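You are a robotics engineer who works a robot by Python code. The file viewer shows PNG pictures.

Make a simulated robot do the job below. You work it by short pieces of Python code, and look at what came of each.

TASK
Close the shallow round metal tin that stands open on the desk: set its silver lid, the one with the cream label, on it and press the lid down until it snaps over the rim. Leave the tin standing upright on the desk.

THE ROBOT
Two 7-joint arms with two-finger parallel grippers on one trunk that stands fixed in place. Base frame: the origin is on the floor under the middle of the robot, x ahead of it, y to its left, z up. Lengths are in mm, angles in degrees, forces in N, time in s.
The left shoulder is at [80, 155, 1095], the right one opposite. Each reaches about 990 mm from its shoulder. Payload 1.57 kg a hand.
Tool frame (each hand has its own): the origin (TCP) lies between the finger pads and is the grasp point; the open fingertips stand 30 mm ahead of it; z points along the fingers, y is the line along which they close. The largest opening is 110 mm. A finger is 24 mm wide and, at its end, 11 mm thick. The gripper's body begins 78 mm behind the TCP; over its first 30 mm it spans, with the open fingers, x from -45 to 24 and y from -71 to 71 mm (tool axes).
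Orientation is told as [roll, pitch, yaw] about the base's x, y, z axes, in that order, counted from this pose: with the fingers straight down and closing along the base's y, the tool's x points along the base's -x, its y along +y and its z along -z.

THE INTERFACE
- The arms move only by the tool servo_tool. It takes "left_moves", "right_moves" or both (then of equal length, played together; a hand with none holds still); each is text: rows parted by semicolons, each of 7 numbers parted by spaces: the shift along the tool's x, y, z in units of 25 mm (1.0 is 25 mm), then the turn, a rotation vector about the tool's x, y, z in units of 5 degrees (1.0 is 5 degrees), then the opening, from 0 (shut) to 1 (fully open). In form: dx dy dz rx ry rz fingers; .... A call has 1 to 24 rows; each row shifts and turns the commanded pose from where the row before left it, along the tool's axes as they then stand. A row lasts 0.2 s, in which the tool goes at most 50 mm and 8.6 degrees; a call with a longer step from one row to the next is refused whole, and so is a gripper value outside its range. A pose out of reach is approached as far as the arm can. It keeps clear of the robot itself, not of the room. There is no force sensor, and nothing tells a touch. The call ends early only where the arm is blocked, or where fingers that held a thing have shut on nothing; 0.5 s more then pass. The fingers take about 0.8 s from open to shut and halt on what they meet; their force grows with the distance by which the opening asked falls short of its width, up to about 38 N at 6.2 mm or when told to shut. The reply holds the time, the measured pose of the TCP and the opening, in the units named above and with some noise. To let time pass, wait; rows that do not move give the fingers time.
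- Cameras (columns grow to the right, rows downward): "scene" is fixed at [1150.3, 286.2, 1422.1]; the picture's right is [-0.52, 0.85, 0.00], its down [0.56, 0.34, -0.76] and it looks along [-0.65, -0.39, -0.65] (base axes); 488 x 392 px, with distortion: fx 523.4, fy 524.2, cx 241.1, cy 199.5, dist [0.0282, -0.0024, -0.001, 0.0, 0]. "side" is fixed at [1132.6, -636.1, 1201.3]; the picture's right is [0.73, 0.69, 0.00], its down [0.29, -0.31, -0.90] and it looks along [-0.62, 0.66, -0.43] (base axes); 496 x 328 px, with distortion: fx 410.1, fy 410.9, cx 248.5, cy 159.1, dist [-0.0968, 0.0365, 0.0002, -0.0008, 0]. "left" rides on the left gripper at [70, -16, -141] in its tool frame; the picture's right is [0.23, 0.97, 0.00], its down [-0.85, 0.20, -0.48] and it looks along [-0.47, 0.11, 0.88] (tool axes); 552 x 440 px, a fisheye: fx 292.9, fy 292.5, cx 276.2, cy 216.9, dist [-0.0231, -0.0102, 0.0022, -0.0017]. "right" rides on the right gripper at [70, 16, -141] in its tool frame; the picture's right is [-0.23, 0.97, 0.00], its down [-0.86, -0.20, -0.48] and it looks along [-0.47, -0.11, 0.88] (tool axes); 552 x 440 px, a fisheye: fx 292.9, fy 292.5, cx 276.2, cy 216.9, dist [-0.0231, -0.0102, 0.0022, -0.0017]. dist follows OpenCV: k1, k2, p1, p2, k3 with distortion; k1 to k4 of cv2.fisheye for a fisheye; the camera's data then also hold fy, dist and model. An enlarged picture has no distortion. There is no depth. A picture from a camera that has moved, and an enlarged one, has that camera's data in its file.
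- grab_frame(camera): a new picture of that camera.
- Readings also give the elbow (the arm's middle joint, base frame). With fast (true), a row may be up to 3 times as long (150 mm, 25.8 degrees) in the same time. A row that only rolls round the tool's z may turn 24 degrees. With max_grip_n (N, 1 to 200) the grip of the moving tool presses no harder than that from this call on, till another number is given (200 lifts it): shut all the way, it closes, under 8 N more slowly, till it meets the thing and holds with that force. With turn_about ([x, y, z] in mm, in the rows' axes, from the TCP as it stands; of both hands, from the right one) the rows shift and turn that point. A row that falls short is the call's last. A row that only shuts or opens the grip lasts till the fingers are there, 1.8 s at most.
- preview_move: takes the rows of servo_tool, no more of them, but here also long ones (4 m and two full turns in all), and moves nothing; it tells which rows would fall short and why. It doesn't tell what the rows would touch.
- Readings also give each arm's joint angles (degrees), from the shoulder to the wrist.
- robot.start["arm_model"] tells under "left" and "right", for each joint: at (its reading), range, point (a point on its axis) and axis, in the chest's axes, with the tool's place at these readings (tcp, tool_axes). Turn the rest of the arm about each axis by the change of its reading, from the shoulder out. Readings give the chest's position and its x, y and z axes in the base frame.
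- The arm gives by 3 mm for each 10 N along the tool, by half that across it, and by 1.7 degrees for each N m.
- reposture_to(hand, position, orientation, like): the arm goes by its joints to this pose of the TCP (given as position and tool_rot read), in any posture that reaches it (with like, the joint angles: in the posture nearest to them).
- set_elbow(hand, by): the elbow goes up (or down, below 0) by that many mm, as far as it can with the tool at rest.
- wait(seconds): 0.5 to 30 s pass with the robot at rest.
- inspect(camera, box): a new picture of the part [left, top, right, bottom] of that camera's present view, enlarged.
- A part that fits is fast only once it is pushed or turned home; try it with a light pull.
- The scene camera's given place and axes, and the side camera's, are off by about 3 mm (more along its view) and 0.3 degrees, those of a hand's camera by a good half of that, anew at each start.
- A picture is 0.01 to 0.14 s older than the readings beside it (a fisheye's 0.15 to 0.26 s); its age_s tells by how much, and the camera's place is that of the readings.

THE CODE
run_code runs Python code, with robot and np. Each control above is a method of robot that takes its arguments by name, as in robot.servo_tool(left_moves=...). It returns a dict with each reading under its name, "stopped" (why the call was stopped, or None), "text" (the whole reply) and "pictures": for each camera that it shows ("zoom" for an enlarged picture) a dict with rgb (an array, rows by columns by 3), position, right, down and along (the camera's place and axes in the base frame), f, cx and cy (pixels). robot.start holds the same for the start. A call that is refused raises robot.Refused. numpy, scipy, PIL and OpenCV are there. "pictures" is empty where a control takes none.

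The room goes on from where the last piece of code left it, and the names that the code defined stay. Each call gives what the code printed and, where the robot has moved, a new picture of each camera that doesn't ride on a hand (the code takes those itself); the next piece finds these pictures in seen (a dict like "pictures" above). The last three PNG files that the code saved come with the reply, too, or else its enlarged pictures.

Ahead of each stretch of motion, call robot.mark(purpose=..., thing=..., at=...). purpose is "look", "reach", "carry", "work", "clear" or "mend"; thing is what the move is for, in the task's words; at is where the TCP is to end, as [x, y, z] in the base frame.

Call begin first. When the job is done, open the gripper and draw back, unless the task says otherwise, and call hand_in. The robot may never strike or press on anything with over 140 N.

Request:
begin()

```text
The code runs in /workdir/runs/start0.
time_s: 0.0
left_position: [635.0, 201.5, 986.1]
left_tool_rot: [0.1, 0.1, 0.1]
left_opening: 110.1
left_joint angles: [-2.7, 32.8, -7.6, 92.4, -6.2, 54.4, -0.1]
left_elbow: [326.8, 198.1, 1401.9]
right_position: [565.8, -347.0, 1041.9]
right_tool_rot: [0.0, 0.0, 0.0]
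right_opening: 110.2
right_joint angles: [16.7, 22.0, -1.9, 96.0, -9.3, 59.4, -13.9]
right_elbow: [255.4, -261.0, 1428.7]
chest position: [84.6, -0.3, 1093.8]
chest axes: [[1.0, 0.0, -0.0034], [0.0, 1.0, 0.0004], [0.0034, -0.0004, 1.0]]
at 0 s; pictures: scene, side
```

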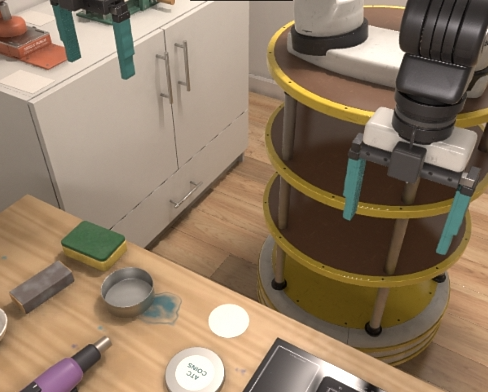

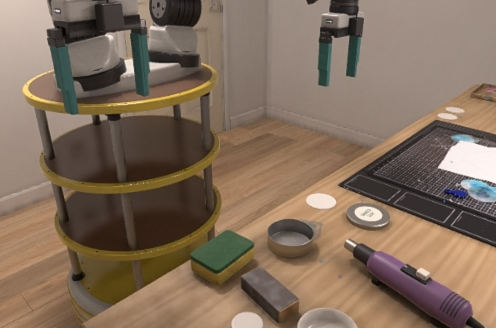

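```python
import cv2, json
from PIL import Image
print(robot.start.keys())
for k,v in robot.start['pictures'].items():
    print(k,{a:(b if a!='rgb' else b.shape) for a,b in v.items()})
L0=robot.grab_frame(camera='left'); R0=robot.grab_frame(camera='right')
print(L0['text'])
for r,n in ((L0,'left'),(R0,'right')):
    p=r['pictures'][n]
    print({a:(b if a!='rgb' else b.shape) for a,b in p.items()})
    Image.fromarray(p['rgb']).resize((1104,880),Image.LANCZOS).save(n+'0.png')
print(robot.start['arm_model'])
```

```text
dict_keys(['stopped', 'text', 'time_s', 'left_position', 'left_tool_rot', 'left_opening', 'left_joint angles', 'left_elbow', 'right_position', 'right_tool_rot', 'right_opening', 'right_joint angles', 'right_elbow', 'chest position', 'chest axes', 'pictures', 'arm_model'])
scene {'position': array([1150.3,  286.2, 1422.1]), 'right': array([-0.5187,  0.8549,  0.    ]), 'down': array([ 0.5551,  0.3368, -0.7606]), 'along': array([-0.6502, -0.3945, -0.6493]), 'f': 523.4, 'cx': 241.1, 'cy': 199.5, 'fy': 524.2, 'dist': array([ 0.0282, -0.0024, -0.001 ,  0.    ,  0.    ]), 'model': 'radial', 'age_s': 0.021, 'rgb': (392, 488, 3)}
right {'position': array([ 497. , -329.4, 1184.2]), 'right': array([ 0.2268,  0.9739, -0.001 ]), 'down': array([ 0.8562, -0.1989,  0.4769]), 'along': array([ 0.4642, -0.1091, -0.879 ]), 'f': 292.9, 'cx': 276.2, 'cy': 216.9, 'fy': 292.5, 'dist': array([-0.0231, -0.0102,  0.0022, -0.0017]), 'model': 'fisheye', 'age_s': 0.227, 'rgb': (440, 552, 3)}
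left {'position': array([ 565.1,  186.1, 1127.5]), 'right': array([-2.286e-01,  9.735e-01,  2.000e-04]), 'down': array([0.8556, 0.2008, 0.4772]), 'along': array([ 0.4645,  0.1092, -0.8788]), 'f': 292.9, 'cx': 276.2, 'cy': 216.9, 'fy': 292.5, 'dist': array([-0.0231, -0.0102,  0.0022, -0.0017]), 'model': 'fisheye', 'age_s': 0.206, 'rgb': (440, 552, 3)}
side {'position': array([1132.6, -636.1, 1201.3]), 'right': array([0.7276, 0.686 , 0.    ]), 'down': array([ 0.2935, -0.3114, -0.9038]), 'along': array([-0.62  ,  0.6577, -0.4279]), 'f': 410.1, 'cx': 248.5, 'cy': 159.1, 'fy': 410.9, 'dist': array([-0.0968,  0.0365,  0.0002, -0.0008,  0.    ]), 'model': 'radial', 'age_s': 0.021, 'rgb': (328, 496, 3)}
taken
{'position': array([ 565.1,  186.1, 1127.5]), 'right': array([-2.286e-01,  9.735e-01,  2.000e-04]), 'down': array([0.8556, 0.2008, 0.4772]), 'along': array([ 0.4645,  0.1092, -0.8788]), 'f': 292.9, 'cx': 276.2, 'cy': 216.9, 'fy': 292.5, 'dist': array([-0.0231, -0.0102,  0.0022, -0.0017]), 'model': 'fisheye', 'age_s': 0.206, 'rgb': (440, 552, 3)}
{'position': array([ 497. , -329.4, 1184.2]), 'right': array([ 0.2268,  0.9739, -0.001 ]), 'down': array([ 0.8562, -0.1989,  0.4769]), 'along': array([ 0.4642, -0.1091, -0.879 ]), 'f': 292.9, 'cx': 276.2, 'cy': 216.9, 'fy': 292.5, 'dist': array([-0.0231, -0.0102,  0.0022, -0.0017]), 'model': 'fisheye', 'age_s': 0.227, 'rgb': (440, 552, 3)}
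{'left': {'at': [-2.74, 32.82, -7.59, 92.4, -6.18, 54.44, -0.06], 'range': [[-129.0, 129.0], [-84.0, 118.0], [-147.0, 147.0], [2.0, 147.0], [-164.0, 164.0], [-115.0, 115.0], [-172.0, 172.0]], 'point': [[-3.3, 131.4, -147.7], [-3.8, 155.4, 0.3], [59.6, 168.2, 98.7], [239.8, 198.2, 307.2], [352.8, 202.4, 274.3], [546.0, 202.6, 137.8], [546.4, 202.5, 67.8]], 'axis': [[-0.0034, 0.1597, 0.9872], [0.0484, 0.986, -0.1593], [-0.5385, -0.1086, -0.8356], [-0.0632, 0.9941, -0.0884], [-0.8169, -0.0006, 0.5768], [-0.0011, 1.0, -0.0005], [-0.0059, 0.0005, 1.0]], 'slides': [False, False, False, False, False, False, False], 'tcp': [547.4, 202.5, -105.1], 'tool_axes': [[-1.0, 0.0, -0.0059], [0.0, 1.0, -0.0005], [0.0059, -0.0005, -1.0]]}, 'right': {'at': [16.68, 21.95, -1.85, 95.95, -9.27, 59.37, -13.86], 'range': [[-129.0, 129.0], [-84.0, 118.0], [-147.0, 147.0], [2.0, 147.0], [-164.0, 164.0], [-115.0, 115.0], [-172.0, 172.0]], 'point': [[-3.3, -130.8, -147.6], [-3.8, -154.6, 0.4], [38.0, -184.4, 106.3], [169.4, -263.0, 337.5], [279.8, -296.6, 314.2], [478.2, -345.4, 195.0], [478.6, -345.4, 125.0]], 'axis': [[0.0034, 0.159, -0.9873], [0.2864, 0.9458, 0.1533], [0.355, -0.2533, 0.8999], [0.3151, 0.9387, 0.14], [0.8386, -0.2063, -0.5042], [0.2393, 0.9709, 0.0008], [0.0062, -0.0007, -1.0]], 'slides': [False, False, False, False, False, False, False], 'tcp': [479.7, -345.5, -48.0], 'tool_axes': [[-1.0, -0.0002, -0.0062], [-0.0002, 1.0, -0.0007], [0.0062, -0.0007, -1.0]]}}
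at 0 s; pictures: left0.png, right0.png
```

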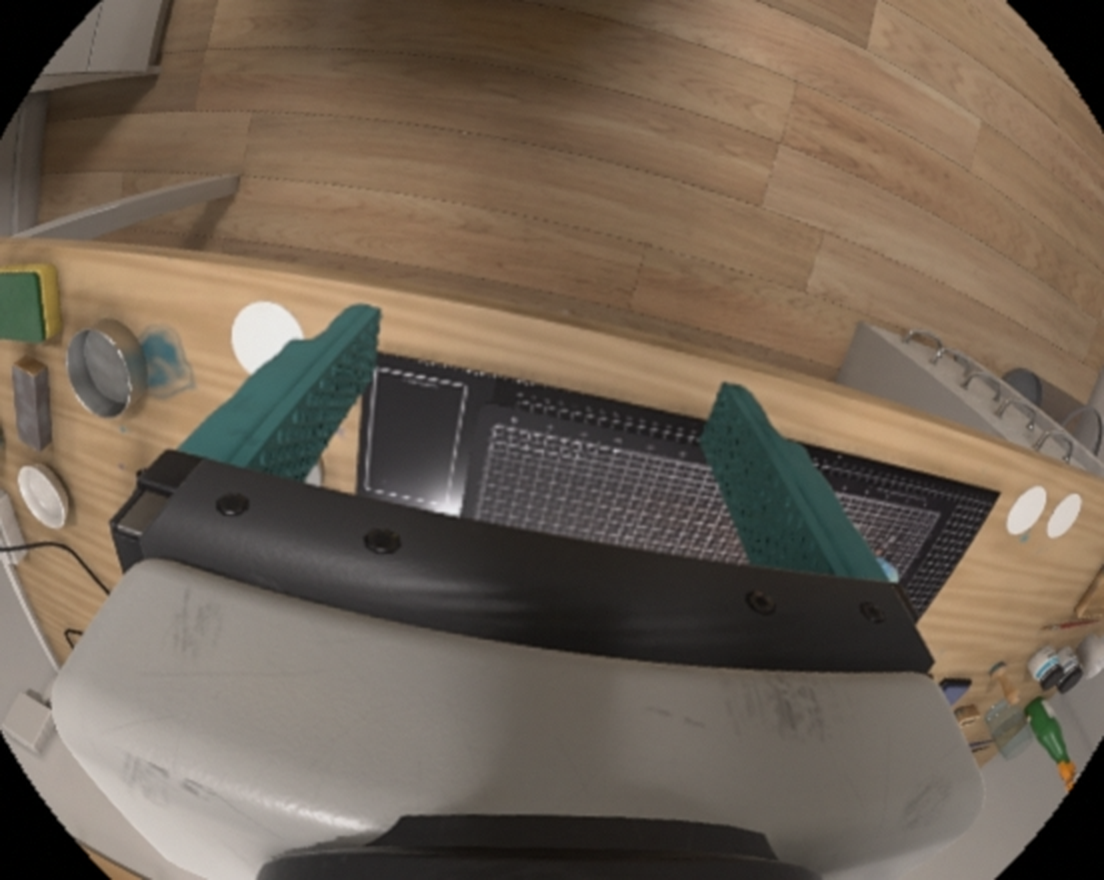

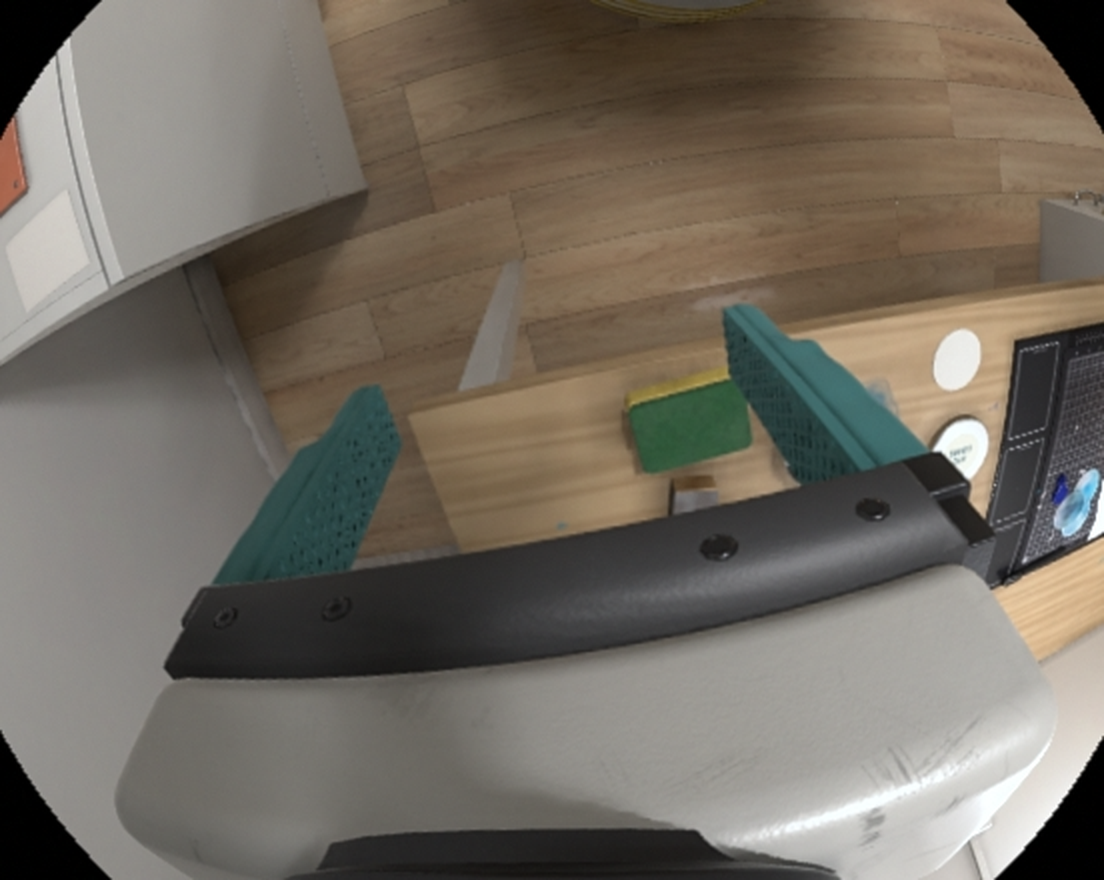

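```python
Z={}
def zoom(cam,box,name):
    r=robot.inspect(camera=cam,box=box); p=r['pictures']['zoom']; Z[name]=p
    Image.fromarray(p['rgb']).save(name+'.png')
    print(name,{a:(b if a!='rgb' else b.shape) for a,b in p.items()})
    return p
zoom('scene',[90,255,170,325],'sc_tin')
zoom('scene',[155,330,235,392],'sc_lid')
zoom('side',[255,205,330,270],'si_tin')
```

```text
sc_tin {'position': array([1150.3,  286.2, 1422.1]), 'right': array([-0.5187,  0.8549,  0.    ]), 'down': array([ 0.5551,  0.3368, -0.7606]), 'along': array([-0.6502, -0.3945, -0.6493]), 'f': 2935.8, 'cx': 865.6, 'cy': -310.2, 'age_s': 0.021, 'rgb': (392, 488, 3)}
sc_lid {'position': array([1150.3,  286.2, 1422.1]), 'right': array([-0.5187,  0.8549,  0.    ]), 'down': array([ 0.5551,  0.3368, -0.7606]), 'along': array([-0.6502, -0.3945, -0.6493]), 'f': 3200.0, 'cx': 525.1, 'cy': -788.0, 'age_s': 0.021, 'rgb': (392, 488, 3)}
si_tin {'position': array([1132.6, -636.1, 1201.3]), 'right': array([0.7276, 0.686 , 0.    ]), 'down': array([ 0.2935, -0.3114, -0.9038]), 'along': array([-0.62  ,  0.6577, -0.4279]), 'f': 2015.2, 'cx': 29.2, 'cy': -225.6, 'age_s': 0.021, 'rgb': (324, 496, 3)}
at 0 s; pictures: sc_tin.png, sc_lid.png, si_tin.png
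```

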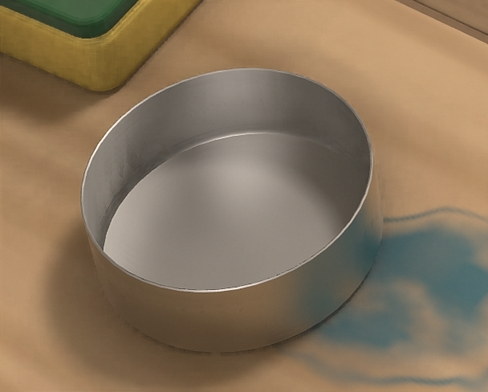

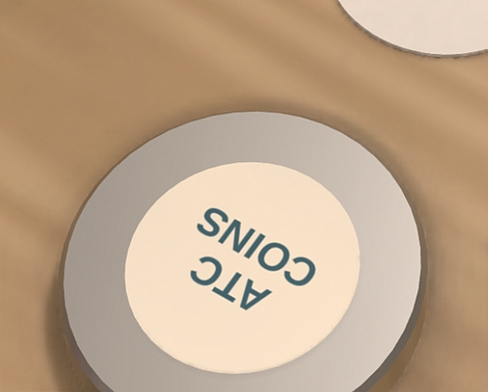

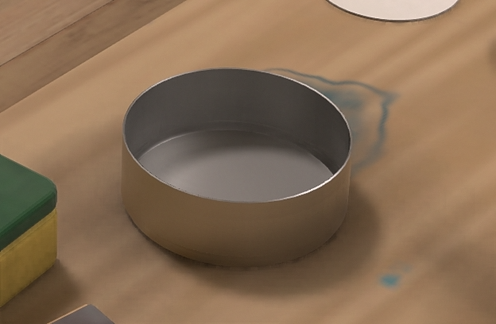

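```python
zoom('side',[333,188,403,243],'si_lid')
zoom('side',[180,160,496,328],'si_all')
zoom('scene',[0,200,300,392],'sc_all')
```

```text
si_lid {'position': array([1132.6, -636.1, 1201.3]), 'right': array([0.7276, 0.686 , 0.    ]), 'down': array([ 0.2935, -0.3114, -0.9038]), 'along': array([-0.62  ,  0.6577, -0.4279]), 'f': 2364.5, 'cx': -450.4, 'cy': -167.3, 'age_s': 0.021, 'rgb': (324, 496, 3)}
si_all {'position': array([1132.6, -636.1, 1201.3]), 'right': array([0.7276, 0.686 , 0.    ]), 'down': array([ 0.2935, -0.3114, -0.9038]), 'along': array([-0.62  ,  0.6577, -0.4279]), 'f': 618.2, 'cx': 104.9, 'cy': 56.4, 'age_s': 0.021, 'rgb': (324, 496, 3)}
sc_all {'position': array([1150.3,  286.2, 1422.1]), 'right': array([-0.5187,  0.8549,  0.    ]), 'down': array([ 0.5551,  0.3368, -0.7606]), 'along': array([-0.6502, -0.3945, -0.6493]), 'f': 855.5, 'cx': 391.7, 'cy': 67.7, 'age_s': 0.021, 'rgb': (392, 488, 3)}
at 0 s; pictures: si_lid.png, si_all.png, sc_all.png
```

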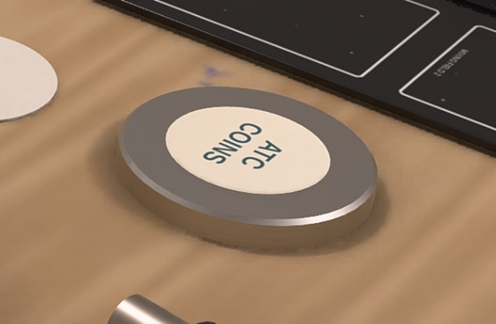

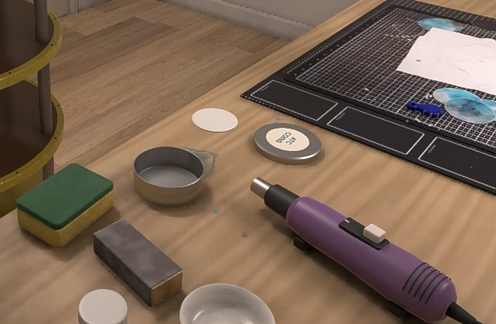

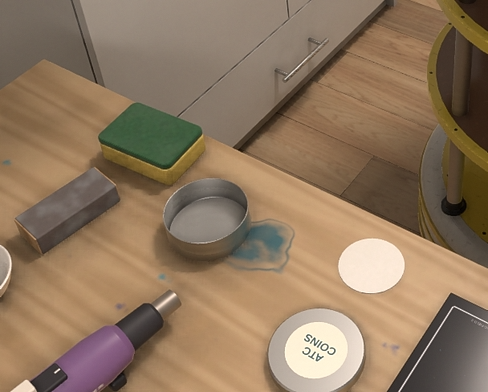

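```python
from scipy.optimize import least_squares
from scipy.ndimage import map_coordinates, gaussian_filter
from scipy.spatial.transform import Rotation as Rot
def proj(p,P):
    P=np.atleast_2d(P)-p['position']
    X=np.stack([P@p['right'],P@p['down'],P@p['along']],1)
    f=p['f'];fy=p.get('fy',f)
    x=X[:,0]/X[:,2];y=X[:,1]/X[:,2]
    m=p.get('model')
    if m=='radial':
        k1,k2,p1,p2,k3=p['dist'];r2=x*x+y*y;s=1+k1*r2+k2*r2**2+k3*r2**3
        x,y=x*s+2*p1*x*y+p2*(r2+2*x*x),y*s+p1*(r2+2*y*y)+2*p2*x*y
    elif m=='fisheye':
        r=np.hypot(X[:,0],X[:,1]);t=np.arctan2(r,X[:,2]);k=p['dist']
        td=t*(1+k[0]*t**2+k[1]*t**4+k[2]*t**6+k[3]*t**8)
        x=X[:,0]/r*td;y=X[:,1]/r*td
    return np.stack([f*x+p['cx'],fy*y+p['cy']],1)
def ray(p,uv):
    uv=np.atleast_2d(np.array(uv,float));f=p['f'];fy=p.get('fy',f)
    K=np.array([[f,0,p['cx']],[0,fy,p['cy']],[0,0,1]]);m=p.get('model')
    if m=='radial': n=cv2.undistortPoints(uv[:,None],K,p['dist'])[:,0]
    elif m=='fisheye': n=cv2.fisheye.undistortPoints(uv[:,None],K,p['dist'])[:,0]
    else: n=(uv-[p['cx'],p['cy']])/[f,fy]
    d=n[:,:1]*p['right']+n[:,1:]*p['down']+p['along']
    return d/np.linalg.norm(d,axis=1,keepdims=True)
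def onz(p,uv,z):
    d=ray(p,uv);t=(z-p['position'][2])/d[:,2]
    return p['position']+d*t[:,None]
def tri(lst):
    A=np.zeros((3,3));b=np.zeros(3)
    for p,uv in lst:
        d=ray(p,uv)[0];M=np.eye(3)-np.outer(d,d);A+=M;b+=M@p['position']
    X=np.linalg.solve(A,b)
    return X,[np.linalg.norm(np.cross(X-p['position'],ray(p,uv)[0])) for p,uv in lst]
def circ(c,r,n=90,a0=0,a1=360):
    a=np.radians(np.linspace(a0,a1,n,endpoint=False))
    return np.stack([c[0]+r*np.cos(a),c[1]+r*np.sin(a),np.full(n,c[2])],1)
print('tin rim',tri([(Z['sc_tin'],(227.5,180)),(Z['si_tin'],(237.5,135))]))
print('lid label',tri([(Z['sc_lid'],(242.5,268)),(Z['si_lid'],(247.5,150))]))
print('paper',tri([(Z['sc_all'],(371.5,265.5)),(Z['si_all'],(214.5,120))]))
def big(p,name,s=3,curves=(),pts=()):
    im=cv2.resize(p['rgb'],None,fx=s,fy=s,interpolation=cv2.INTER_CUBIC)
    cols=[(255,0,0),(0,255,0),(0,128,255),(255,255,0),(255,0,255)]
    for i,C in enumerate(curves):
        for u in proj(p,C):
            cv2.circle(im,tuple(int(round(x)) for x in (u+0.5)*s-0.5),1,cols[i%5],-1)
    for u in pts: cv2.circle(im,tuple(int(round(x)) for x in (np.array(u)+0.5)*s-0.5),2,(255,0,255),-1)
    Image.fromarray(im).save(name+'.png')
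big(Z['sc_tin'],'a');big(Z['si_tin'],'b');big(Z['si_lid'],'c')
```

```text
tin rim (array([ 778.59850058, -150.8226114 ,  775.56690453]), [np.float64(1.1186966350042042), np.float64(1.118696635004284)])
lid label (array([839.30035163,  21.82805578, 759.44915165]), [np.float64(0.8873535752361191), np.float64(0.8873535752360949)])
paper (array([734.02906851,  11.41383347, 749.58221657]), [np.float64(0.7992761011414766), np.float64(0.7992761011414037)])
at 0 s; pictures: a.png, b.png, c.png
```

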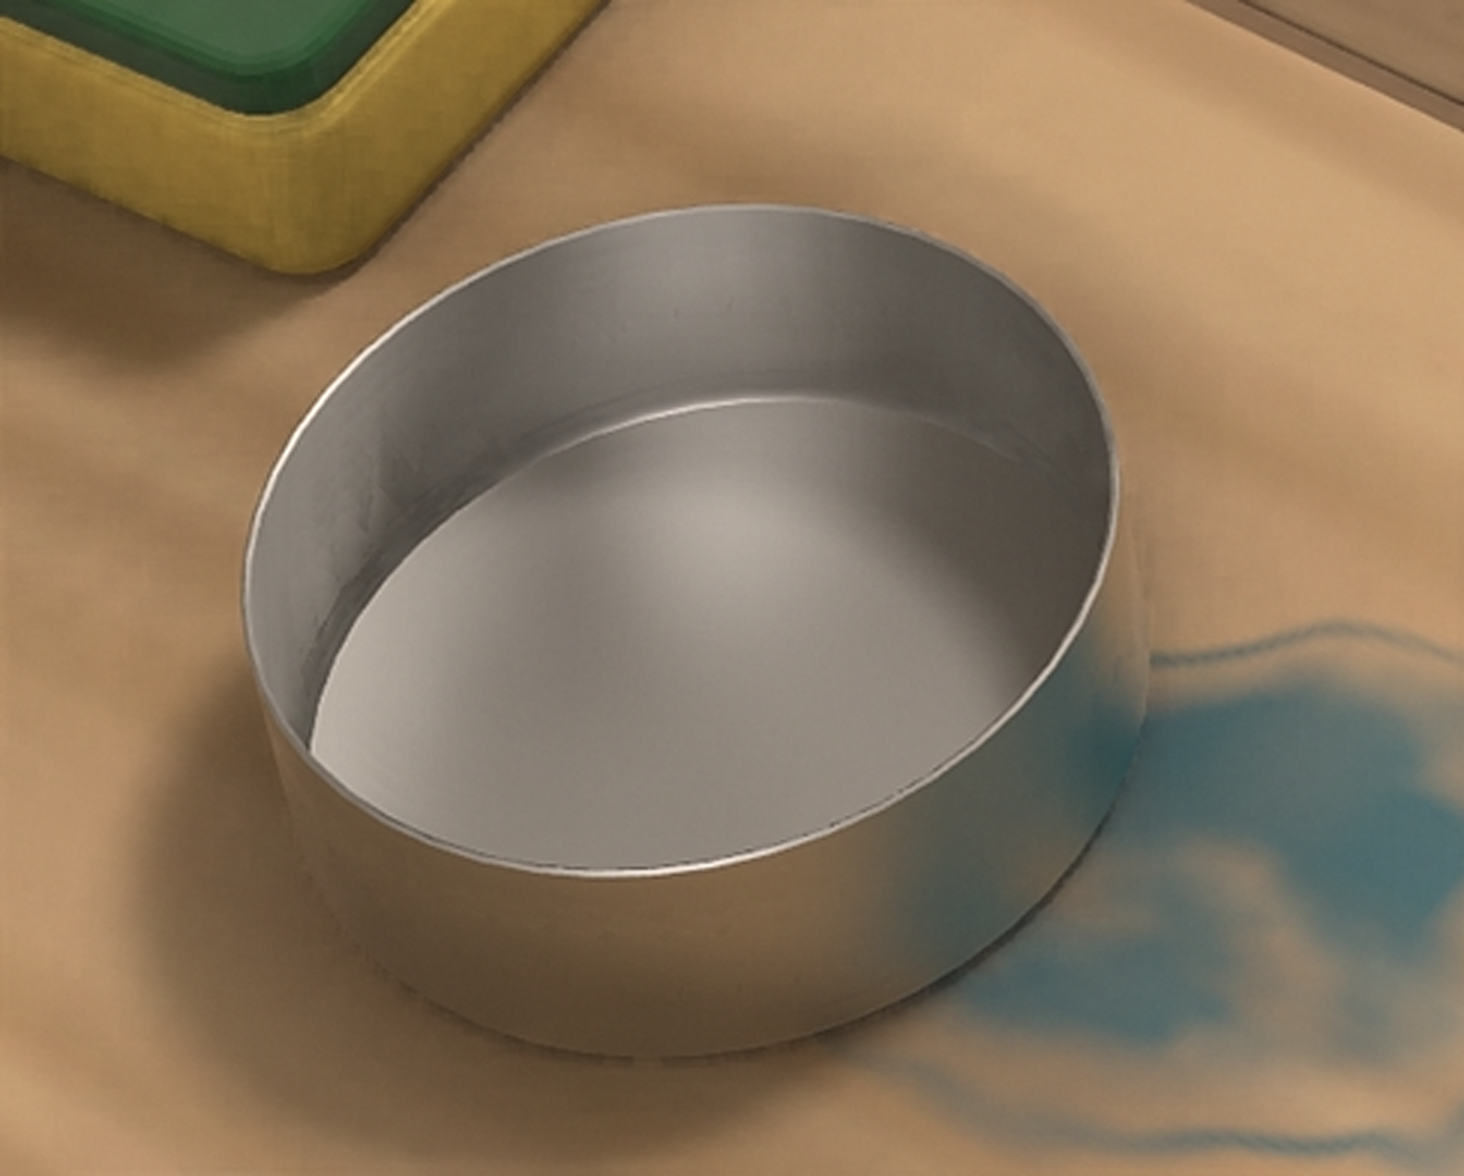

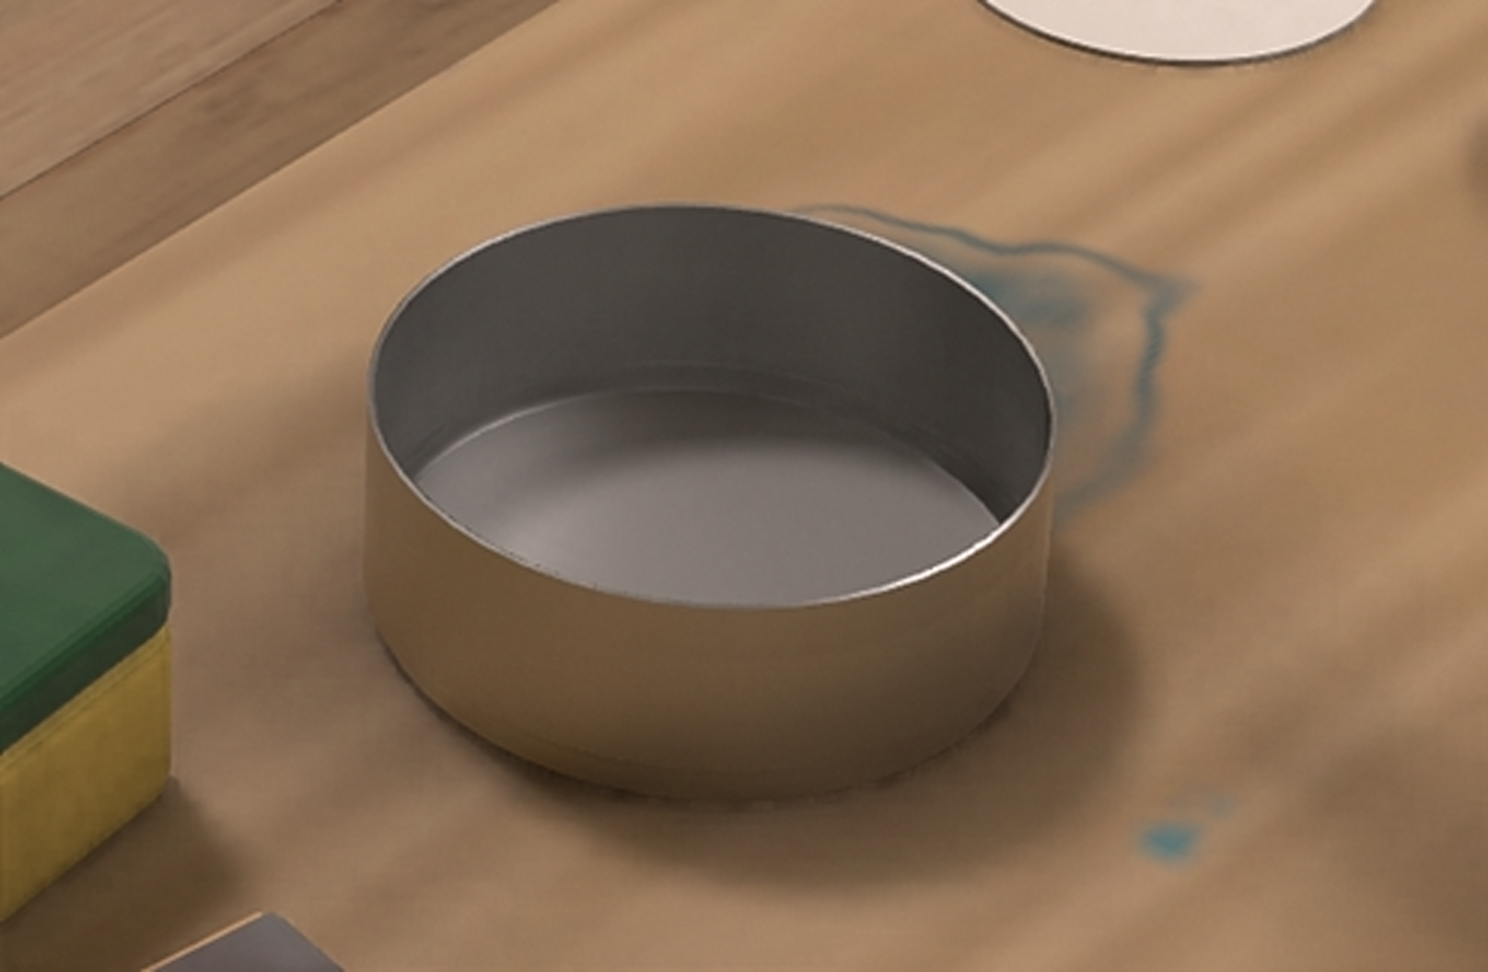

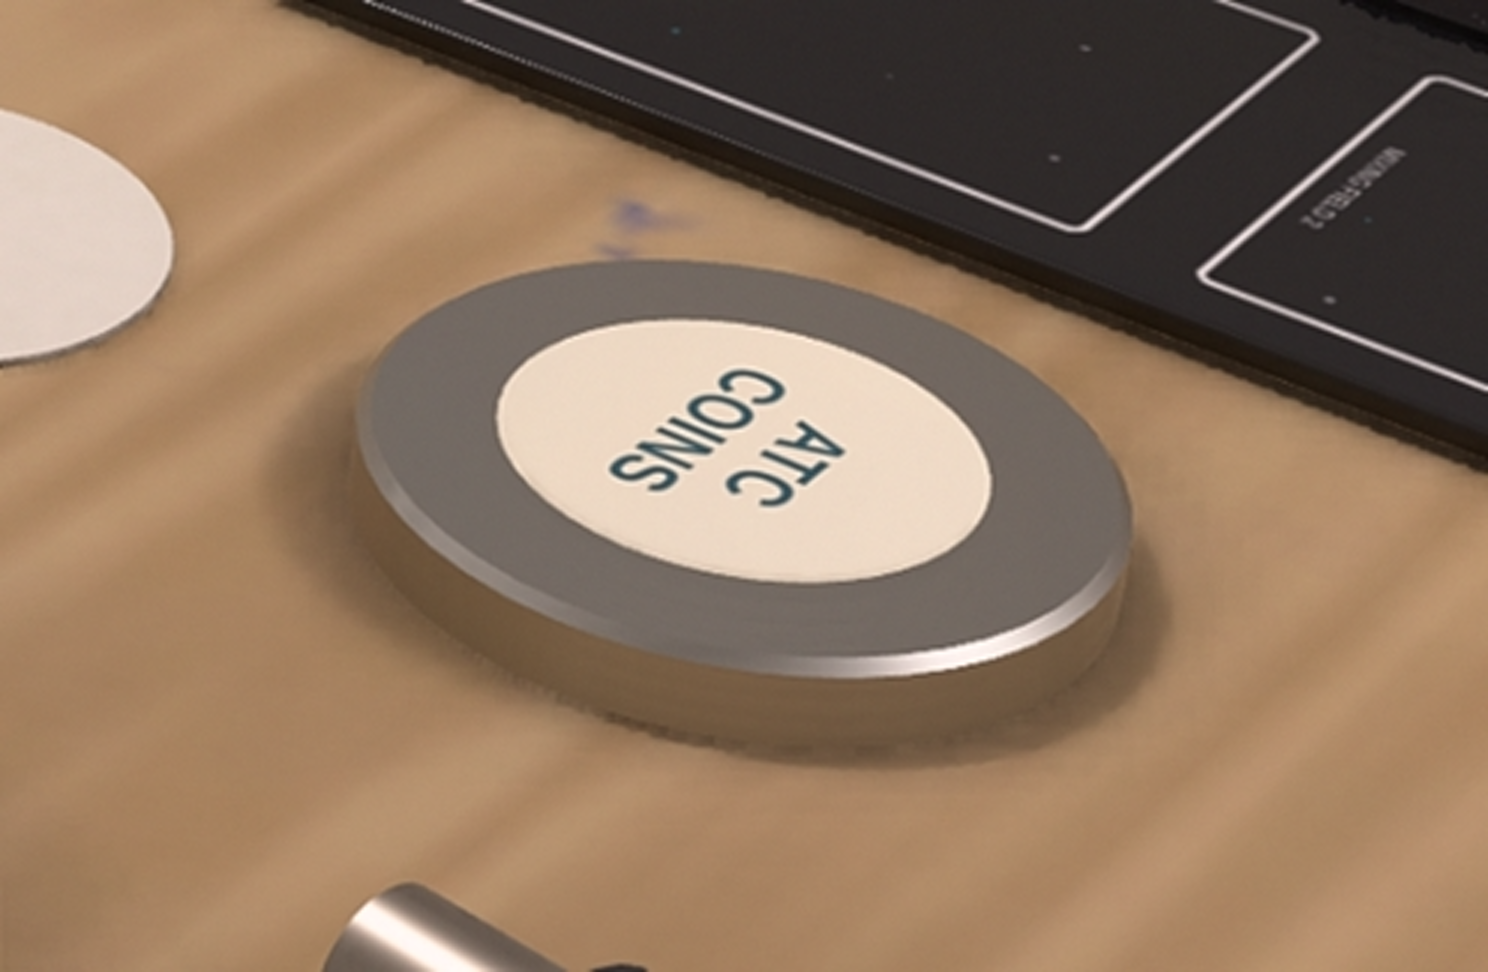

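```python
def b2p(pts,s=3): return (np.array(pts,float)+0.5)/s-0.5
def fitc(p,uv,z):
    P=onz(p,uv,z)[:,:2]
    r=least_squares(lambda x:np.linalg.norm(P-x[:2],axis=1)-x[2],[*P.mean(0),40],loss='soft_l1',f_scale=0.3)
    return np.round(r.x,2),round(float(np.std(r.fun)),2)
sc_rim=b2p([(241,595),(262,490),(320,395),(420,302),(560,233),(740,204),(900,224),(1020,285),(1095,385),(1119,490),(1095,600),(1030,700),(930,783),(800,845),(620,878),(480,865),(350,803),(275,715)])
si_rim=b2p([(367,385),(400,305),(500,235),(680,202),(850,228),(980,293),(1040,365),(1057,420),(1030,505),(930,577),(750,609),(600,594),(480,548),(395,470)])
si_lab=b2p([(497,412),(540,348),(680,319),(830,345),(950,411),(991,485),(940,555),(810,582),(650,555),(540,491)])
for z in (774,775.5,777):
    print(z,fitc(Z['sc_tin'],sc_rim,z),fitc(Z['si_tin'],si_rim,z))
def edges(p,c,r,feat,sign,w=2.0,n=120,a0=0,a1=360,sig=0.7,minmag=0):
    """radial edge search; feat: rgb->scalar; sign=+1 rising outward"""
    F=gaussian_filter(feat(p['rgb'].astype(float)),sig)
    out=[];H,W=F.shape
    rr=np.linspace(r-w,r+w,81)
    for a in np.radians(np.linspace(a0,a1,n,endpoint=False)):
        P=np.stack([c[0]+rr*np.cos(a),c[1]+rr*np.sin(a),np.full_like(rr,c[2])],1)
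        u=proj(p,P)
        if u.min()<1 or u[:,0].max()>W-2 or u[:,1].max()>H-2: continue
        v=map_coordinates(F,[u[:,1],u[:,0]],order=3)
        g=np.gradient(v)*sign if sign else np.abs(np.gradient(v))
        i=np.argmax(g)
        if 2<i<78 and abs(v[min(i+15,80)]-v[max(i-15,0)])>minmag: out.append(u[i])
    return np.array(out)
lum=lambda a:a.mean(2)
red=lambda a:a[...,0]
for n in ('sc_lid','si_lid'):
    c=np.array([839.3,21.8,759.4]);r=25.5
    for it in range(3):
        e=edges(Z[n],c,r,red,-1,w=3 if it==0 else 1.5)
        x,s=fitc(Z[n],e,c[2]);c[:2]=x[:2];r=x[2]
    print(n,x,s,len(e)); Z[n]['lab']=e
    big(Z[n],n,3,[circ(c,r),circ(c,39.3),circ(c-[0,0,1.5],40.8),circ(c-[0,0,10.5],40.8)])
x,_=fitc(Z['si_tin'],si_rim,775.5)
big(Z['si_tin'],'b',3,[circ([*x[:2],775.5],x[2]),circ([*x[:2],749],x[2])])
```

```text
774 (array([ 777.77, -152.47,   41.23]), 0.18) (array([ 774.36, -147.19,   41.42]), 0.24)
775.5 (array([ 778.63, -151.46,   41.14]), 0.18) (array([ 775.62, -148.9 ,   41.27]), 0.24)
777 (array([ 779.49, -150.44,   41.04]), 0.18) (array([ 776.88, -150.62,   41.13]), 0.24)
sc_lid [839.54  21.45  27.  ] 0.03 120
si_lid [837.61  23.09  27.12] 0.05 120
at 0 s; pictures: sc_lid.png, si_lid.png, b.png
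```

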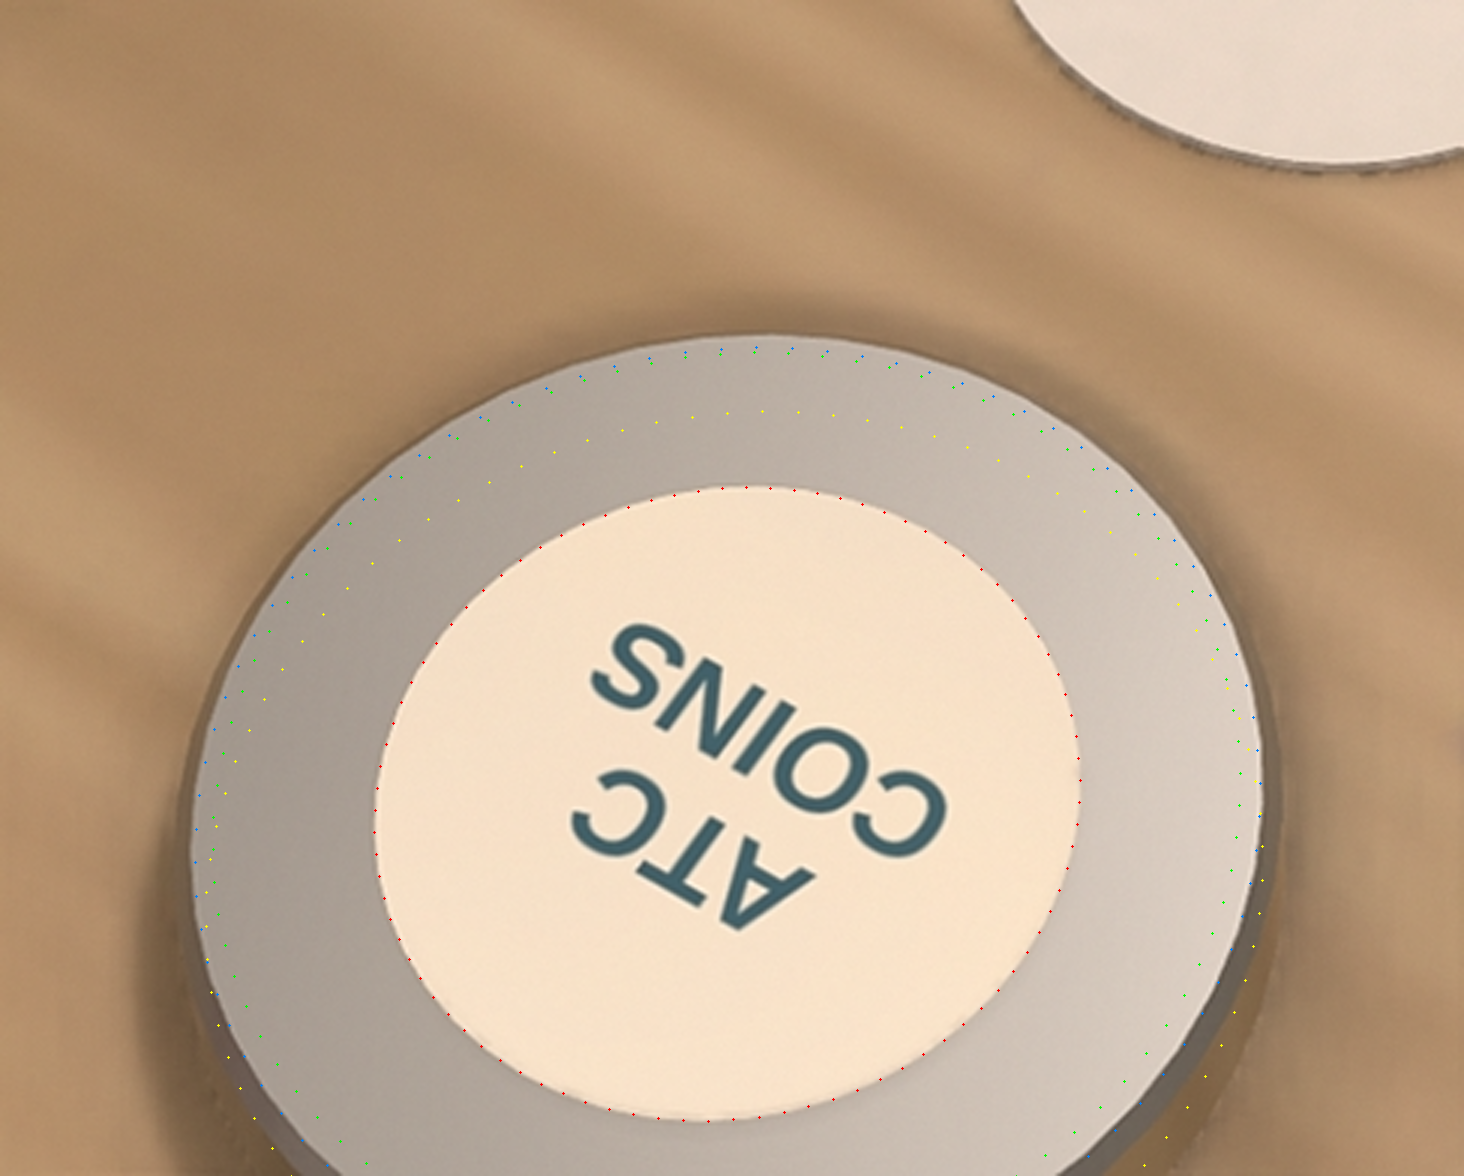

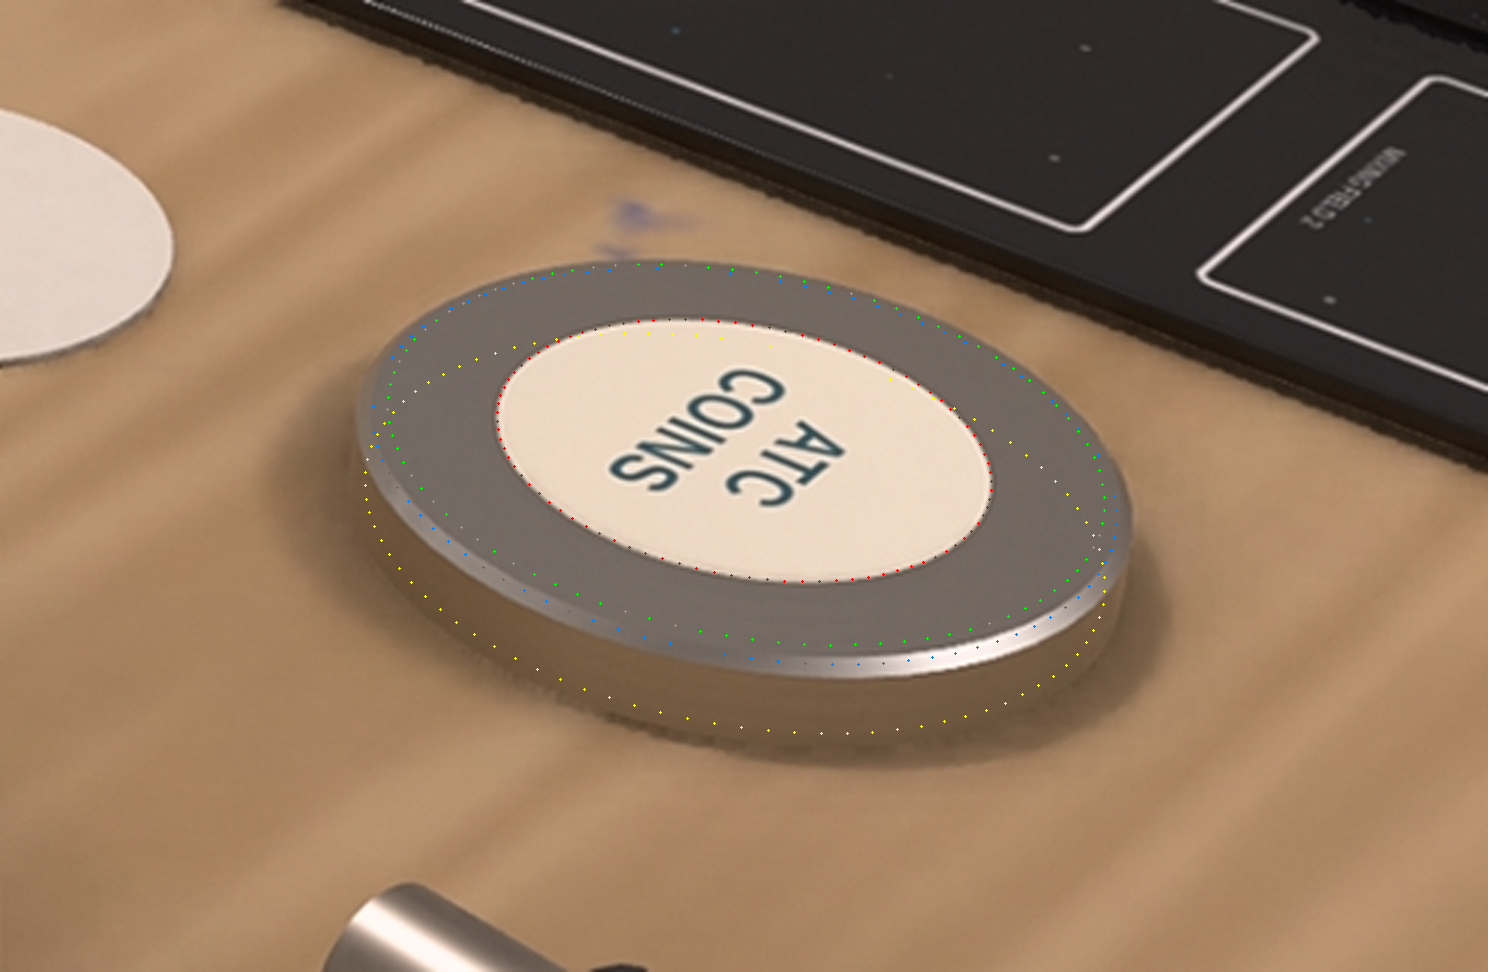

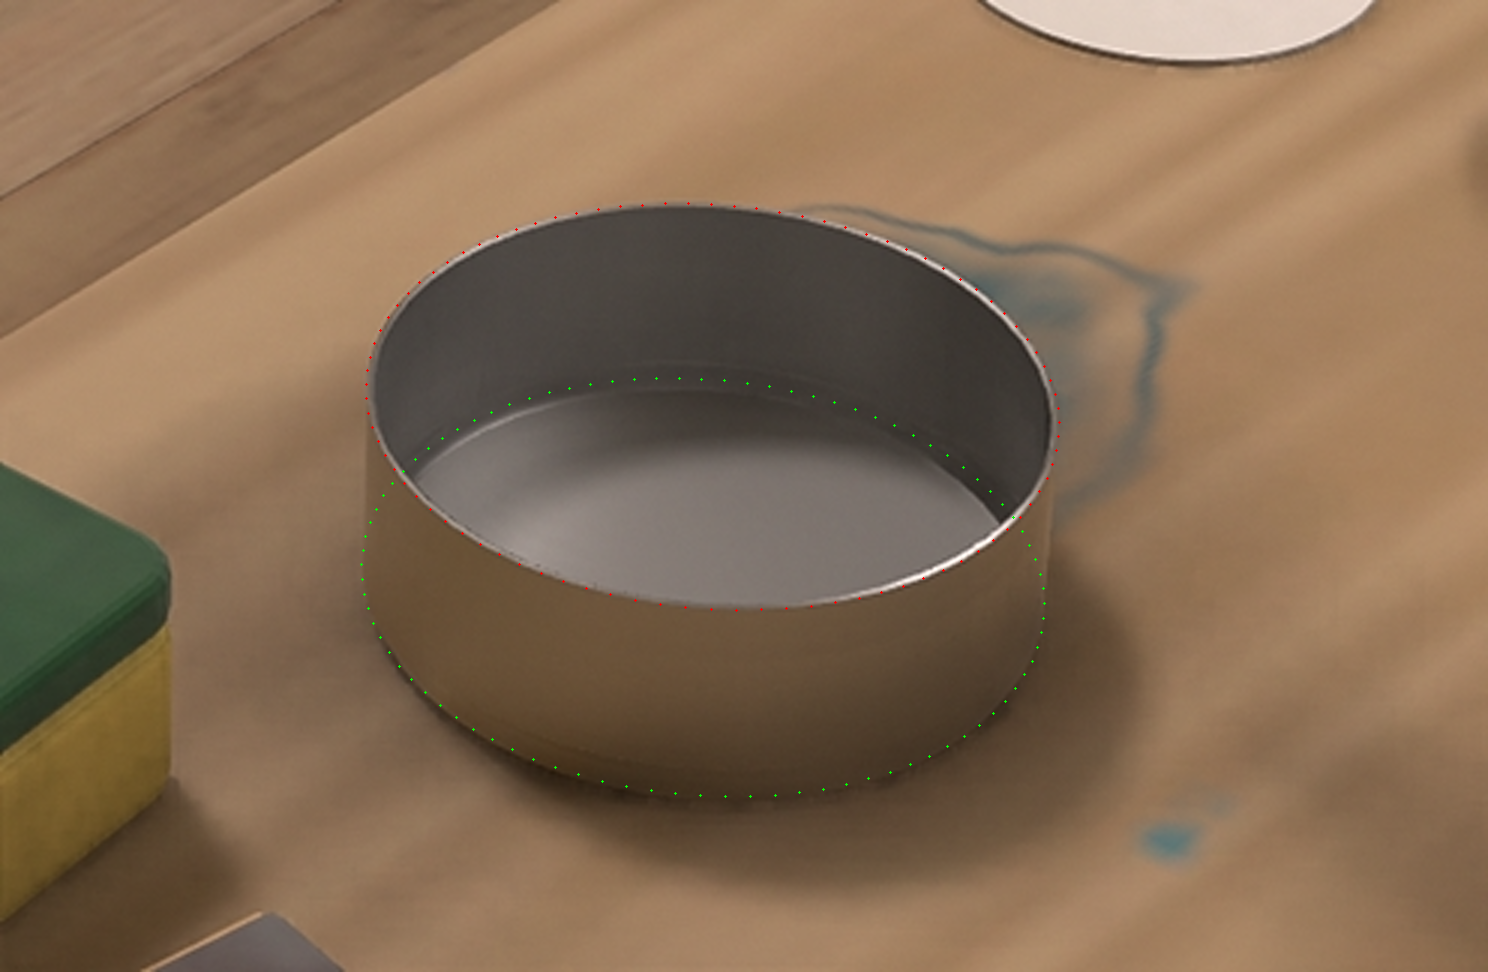

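```python
zoom('scene',[325,170,385,230],'sc_f1');zoom('scene',[420,200,480,260],'sc_f2');zoom('side',[305,45,375,95],'si_f')
big(Z['sc_f1'],'a',2);big(Z['sc_f2'],'b',2);big(Z['si_f'],'c',2)
print('mat edge bottom',onz(Z['si_lid'],b2p([(290,8),(800,212),(1480,472)]),748.5))
print('mat corner',tri([(Z['sc_all'],(451,293)),(Z['si_all'],(241,95.5))]))
print('sponge bottom',onz(Z['sc_tin'],b2p([(310,272),(360,255),(605,0)]),749))
print('sponge top',tri([(Z['sc_all'],(202,131)),(Z['si_all'],(72,163))]),tri([(Z['sc_all'],(166,168)),(Z['si_all'],(113,184))]))
print('gun tip',tri([(Z['sc_all'],(175,296)),(Z['si_all'],(255,184))]))
```

```text
sc_f1 {'position': array([1150.3,  286.2, 1422.1]), 'right': array([-0.5187,  0.8549,  0.    ]), 'down': array([ 0.5551,  0.3368, -0.7606]), 'along': array([-0.6502, -0.3945, -0.6493]), 'f': 3425.8, 'cx': -500.4, 'cy': 192.3, 'age_s': 0.021, 'rgb': (392, 488, 3)}
sc_f2 {'position': array([1150.3,  286.2, 1422.1]), 'right': array([-0.5187,  0.8549,  0.    ]), 'down': array([ 0.5551,  0.3368, -0.7606]), 'along': array([-0.6502, -0.3945, -0.6493]), 'f': 3435.1, 'cx': -1120.9, 'cy': -3.8, 'age_s': 0.021, 'rgb': (392, 488, 3)}
si_f {'position': array([1132.6, -636.1, 1201.3]), 'right': array([0.7276, 0.686 , 0.    ]), 'down': array([ 0.2935, -0.3114, -0.9038]), 'along': array([-0.62  ,  0.6577, -0.4279]), 'f': 2580.2, 'cx': -335.5, 'cy': 728.5, 'age_s': 0.021, 'rgb': (324, 496, 3)}
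mat edge bottom [[736.80776018  93.52259932 748.5       ]
 [809.67068476  92.19852613 748.5       ]
 [895.11167323  93.07223405 748.5       ]]
mat corner (array([725.35783815,  92.18658704, 753.55811034]), [np.float64(0.04419418978294585), np.float64(0.04419418978309618)])
sponge bottom [[ 757.26504058 -223.82344019  749.        ]
 [ 752.900655   -221.05546172  749.        ]
 [ 712.76603133 -223.42269187  749.        ]]
sponge top (array([ 695.82830249, -226.05146369,  778.08478567]), [np.float64(2.8894240858696256), np.float64(2.8894240858695985)]) (array([ 756.48371224, -221.77234397,  777.66208709]), [np.float64(2.2712601944839945), np.float64(2.271260194484059)])
gun tip (array([ 868.15714421, -109.5859726 ,  775.32586793]), [np.float64(0.7775493217799163), np.float64(0.7775493217801357)])
at 0 s; pictures: a.png, b.png, c.png
```

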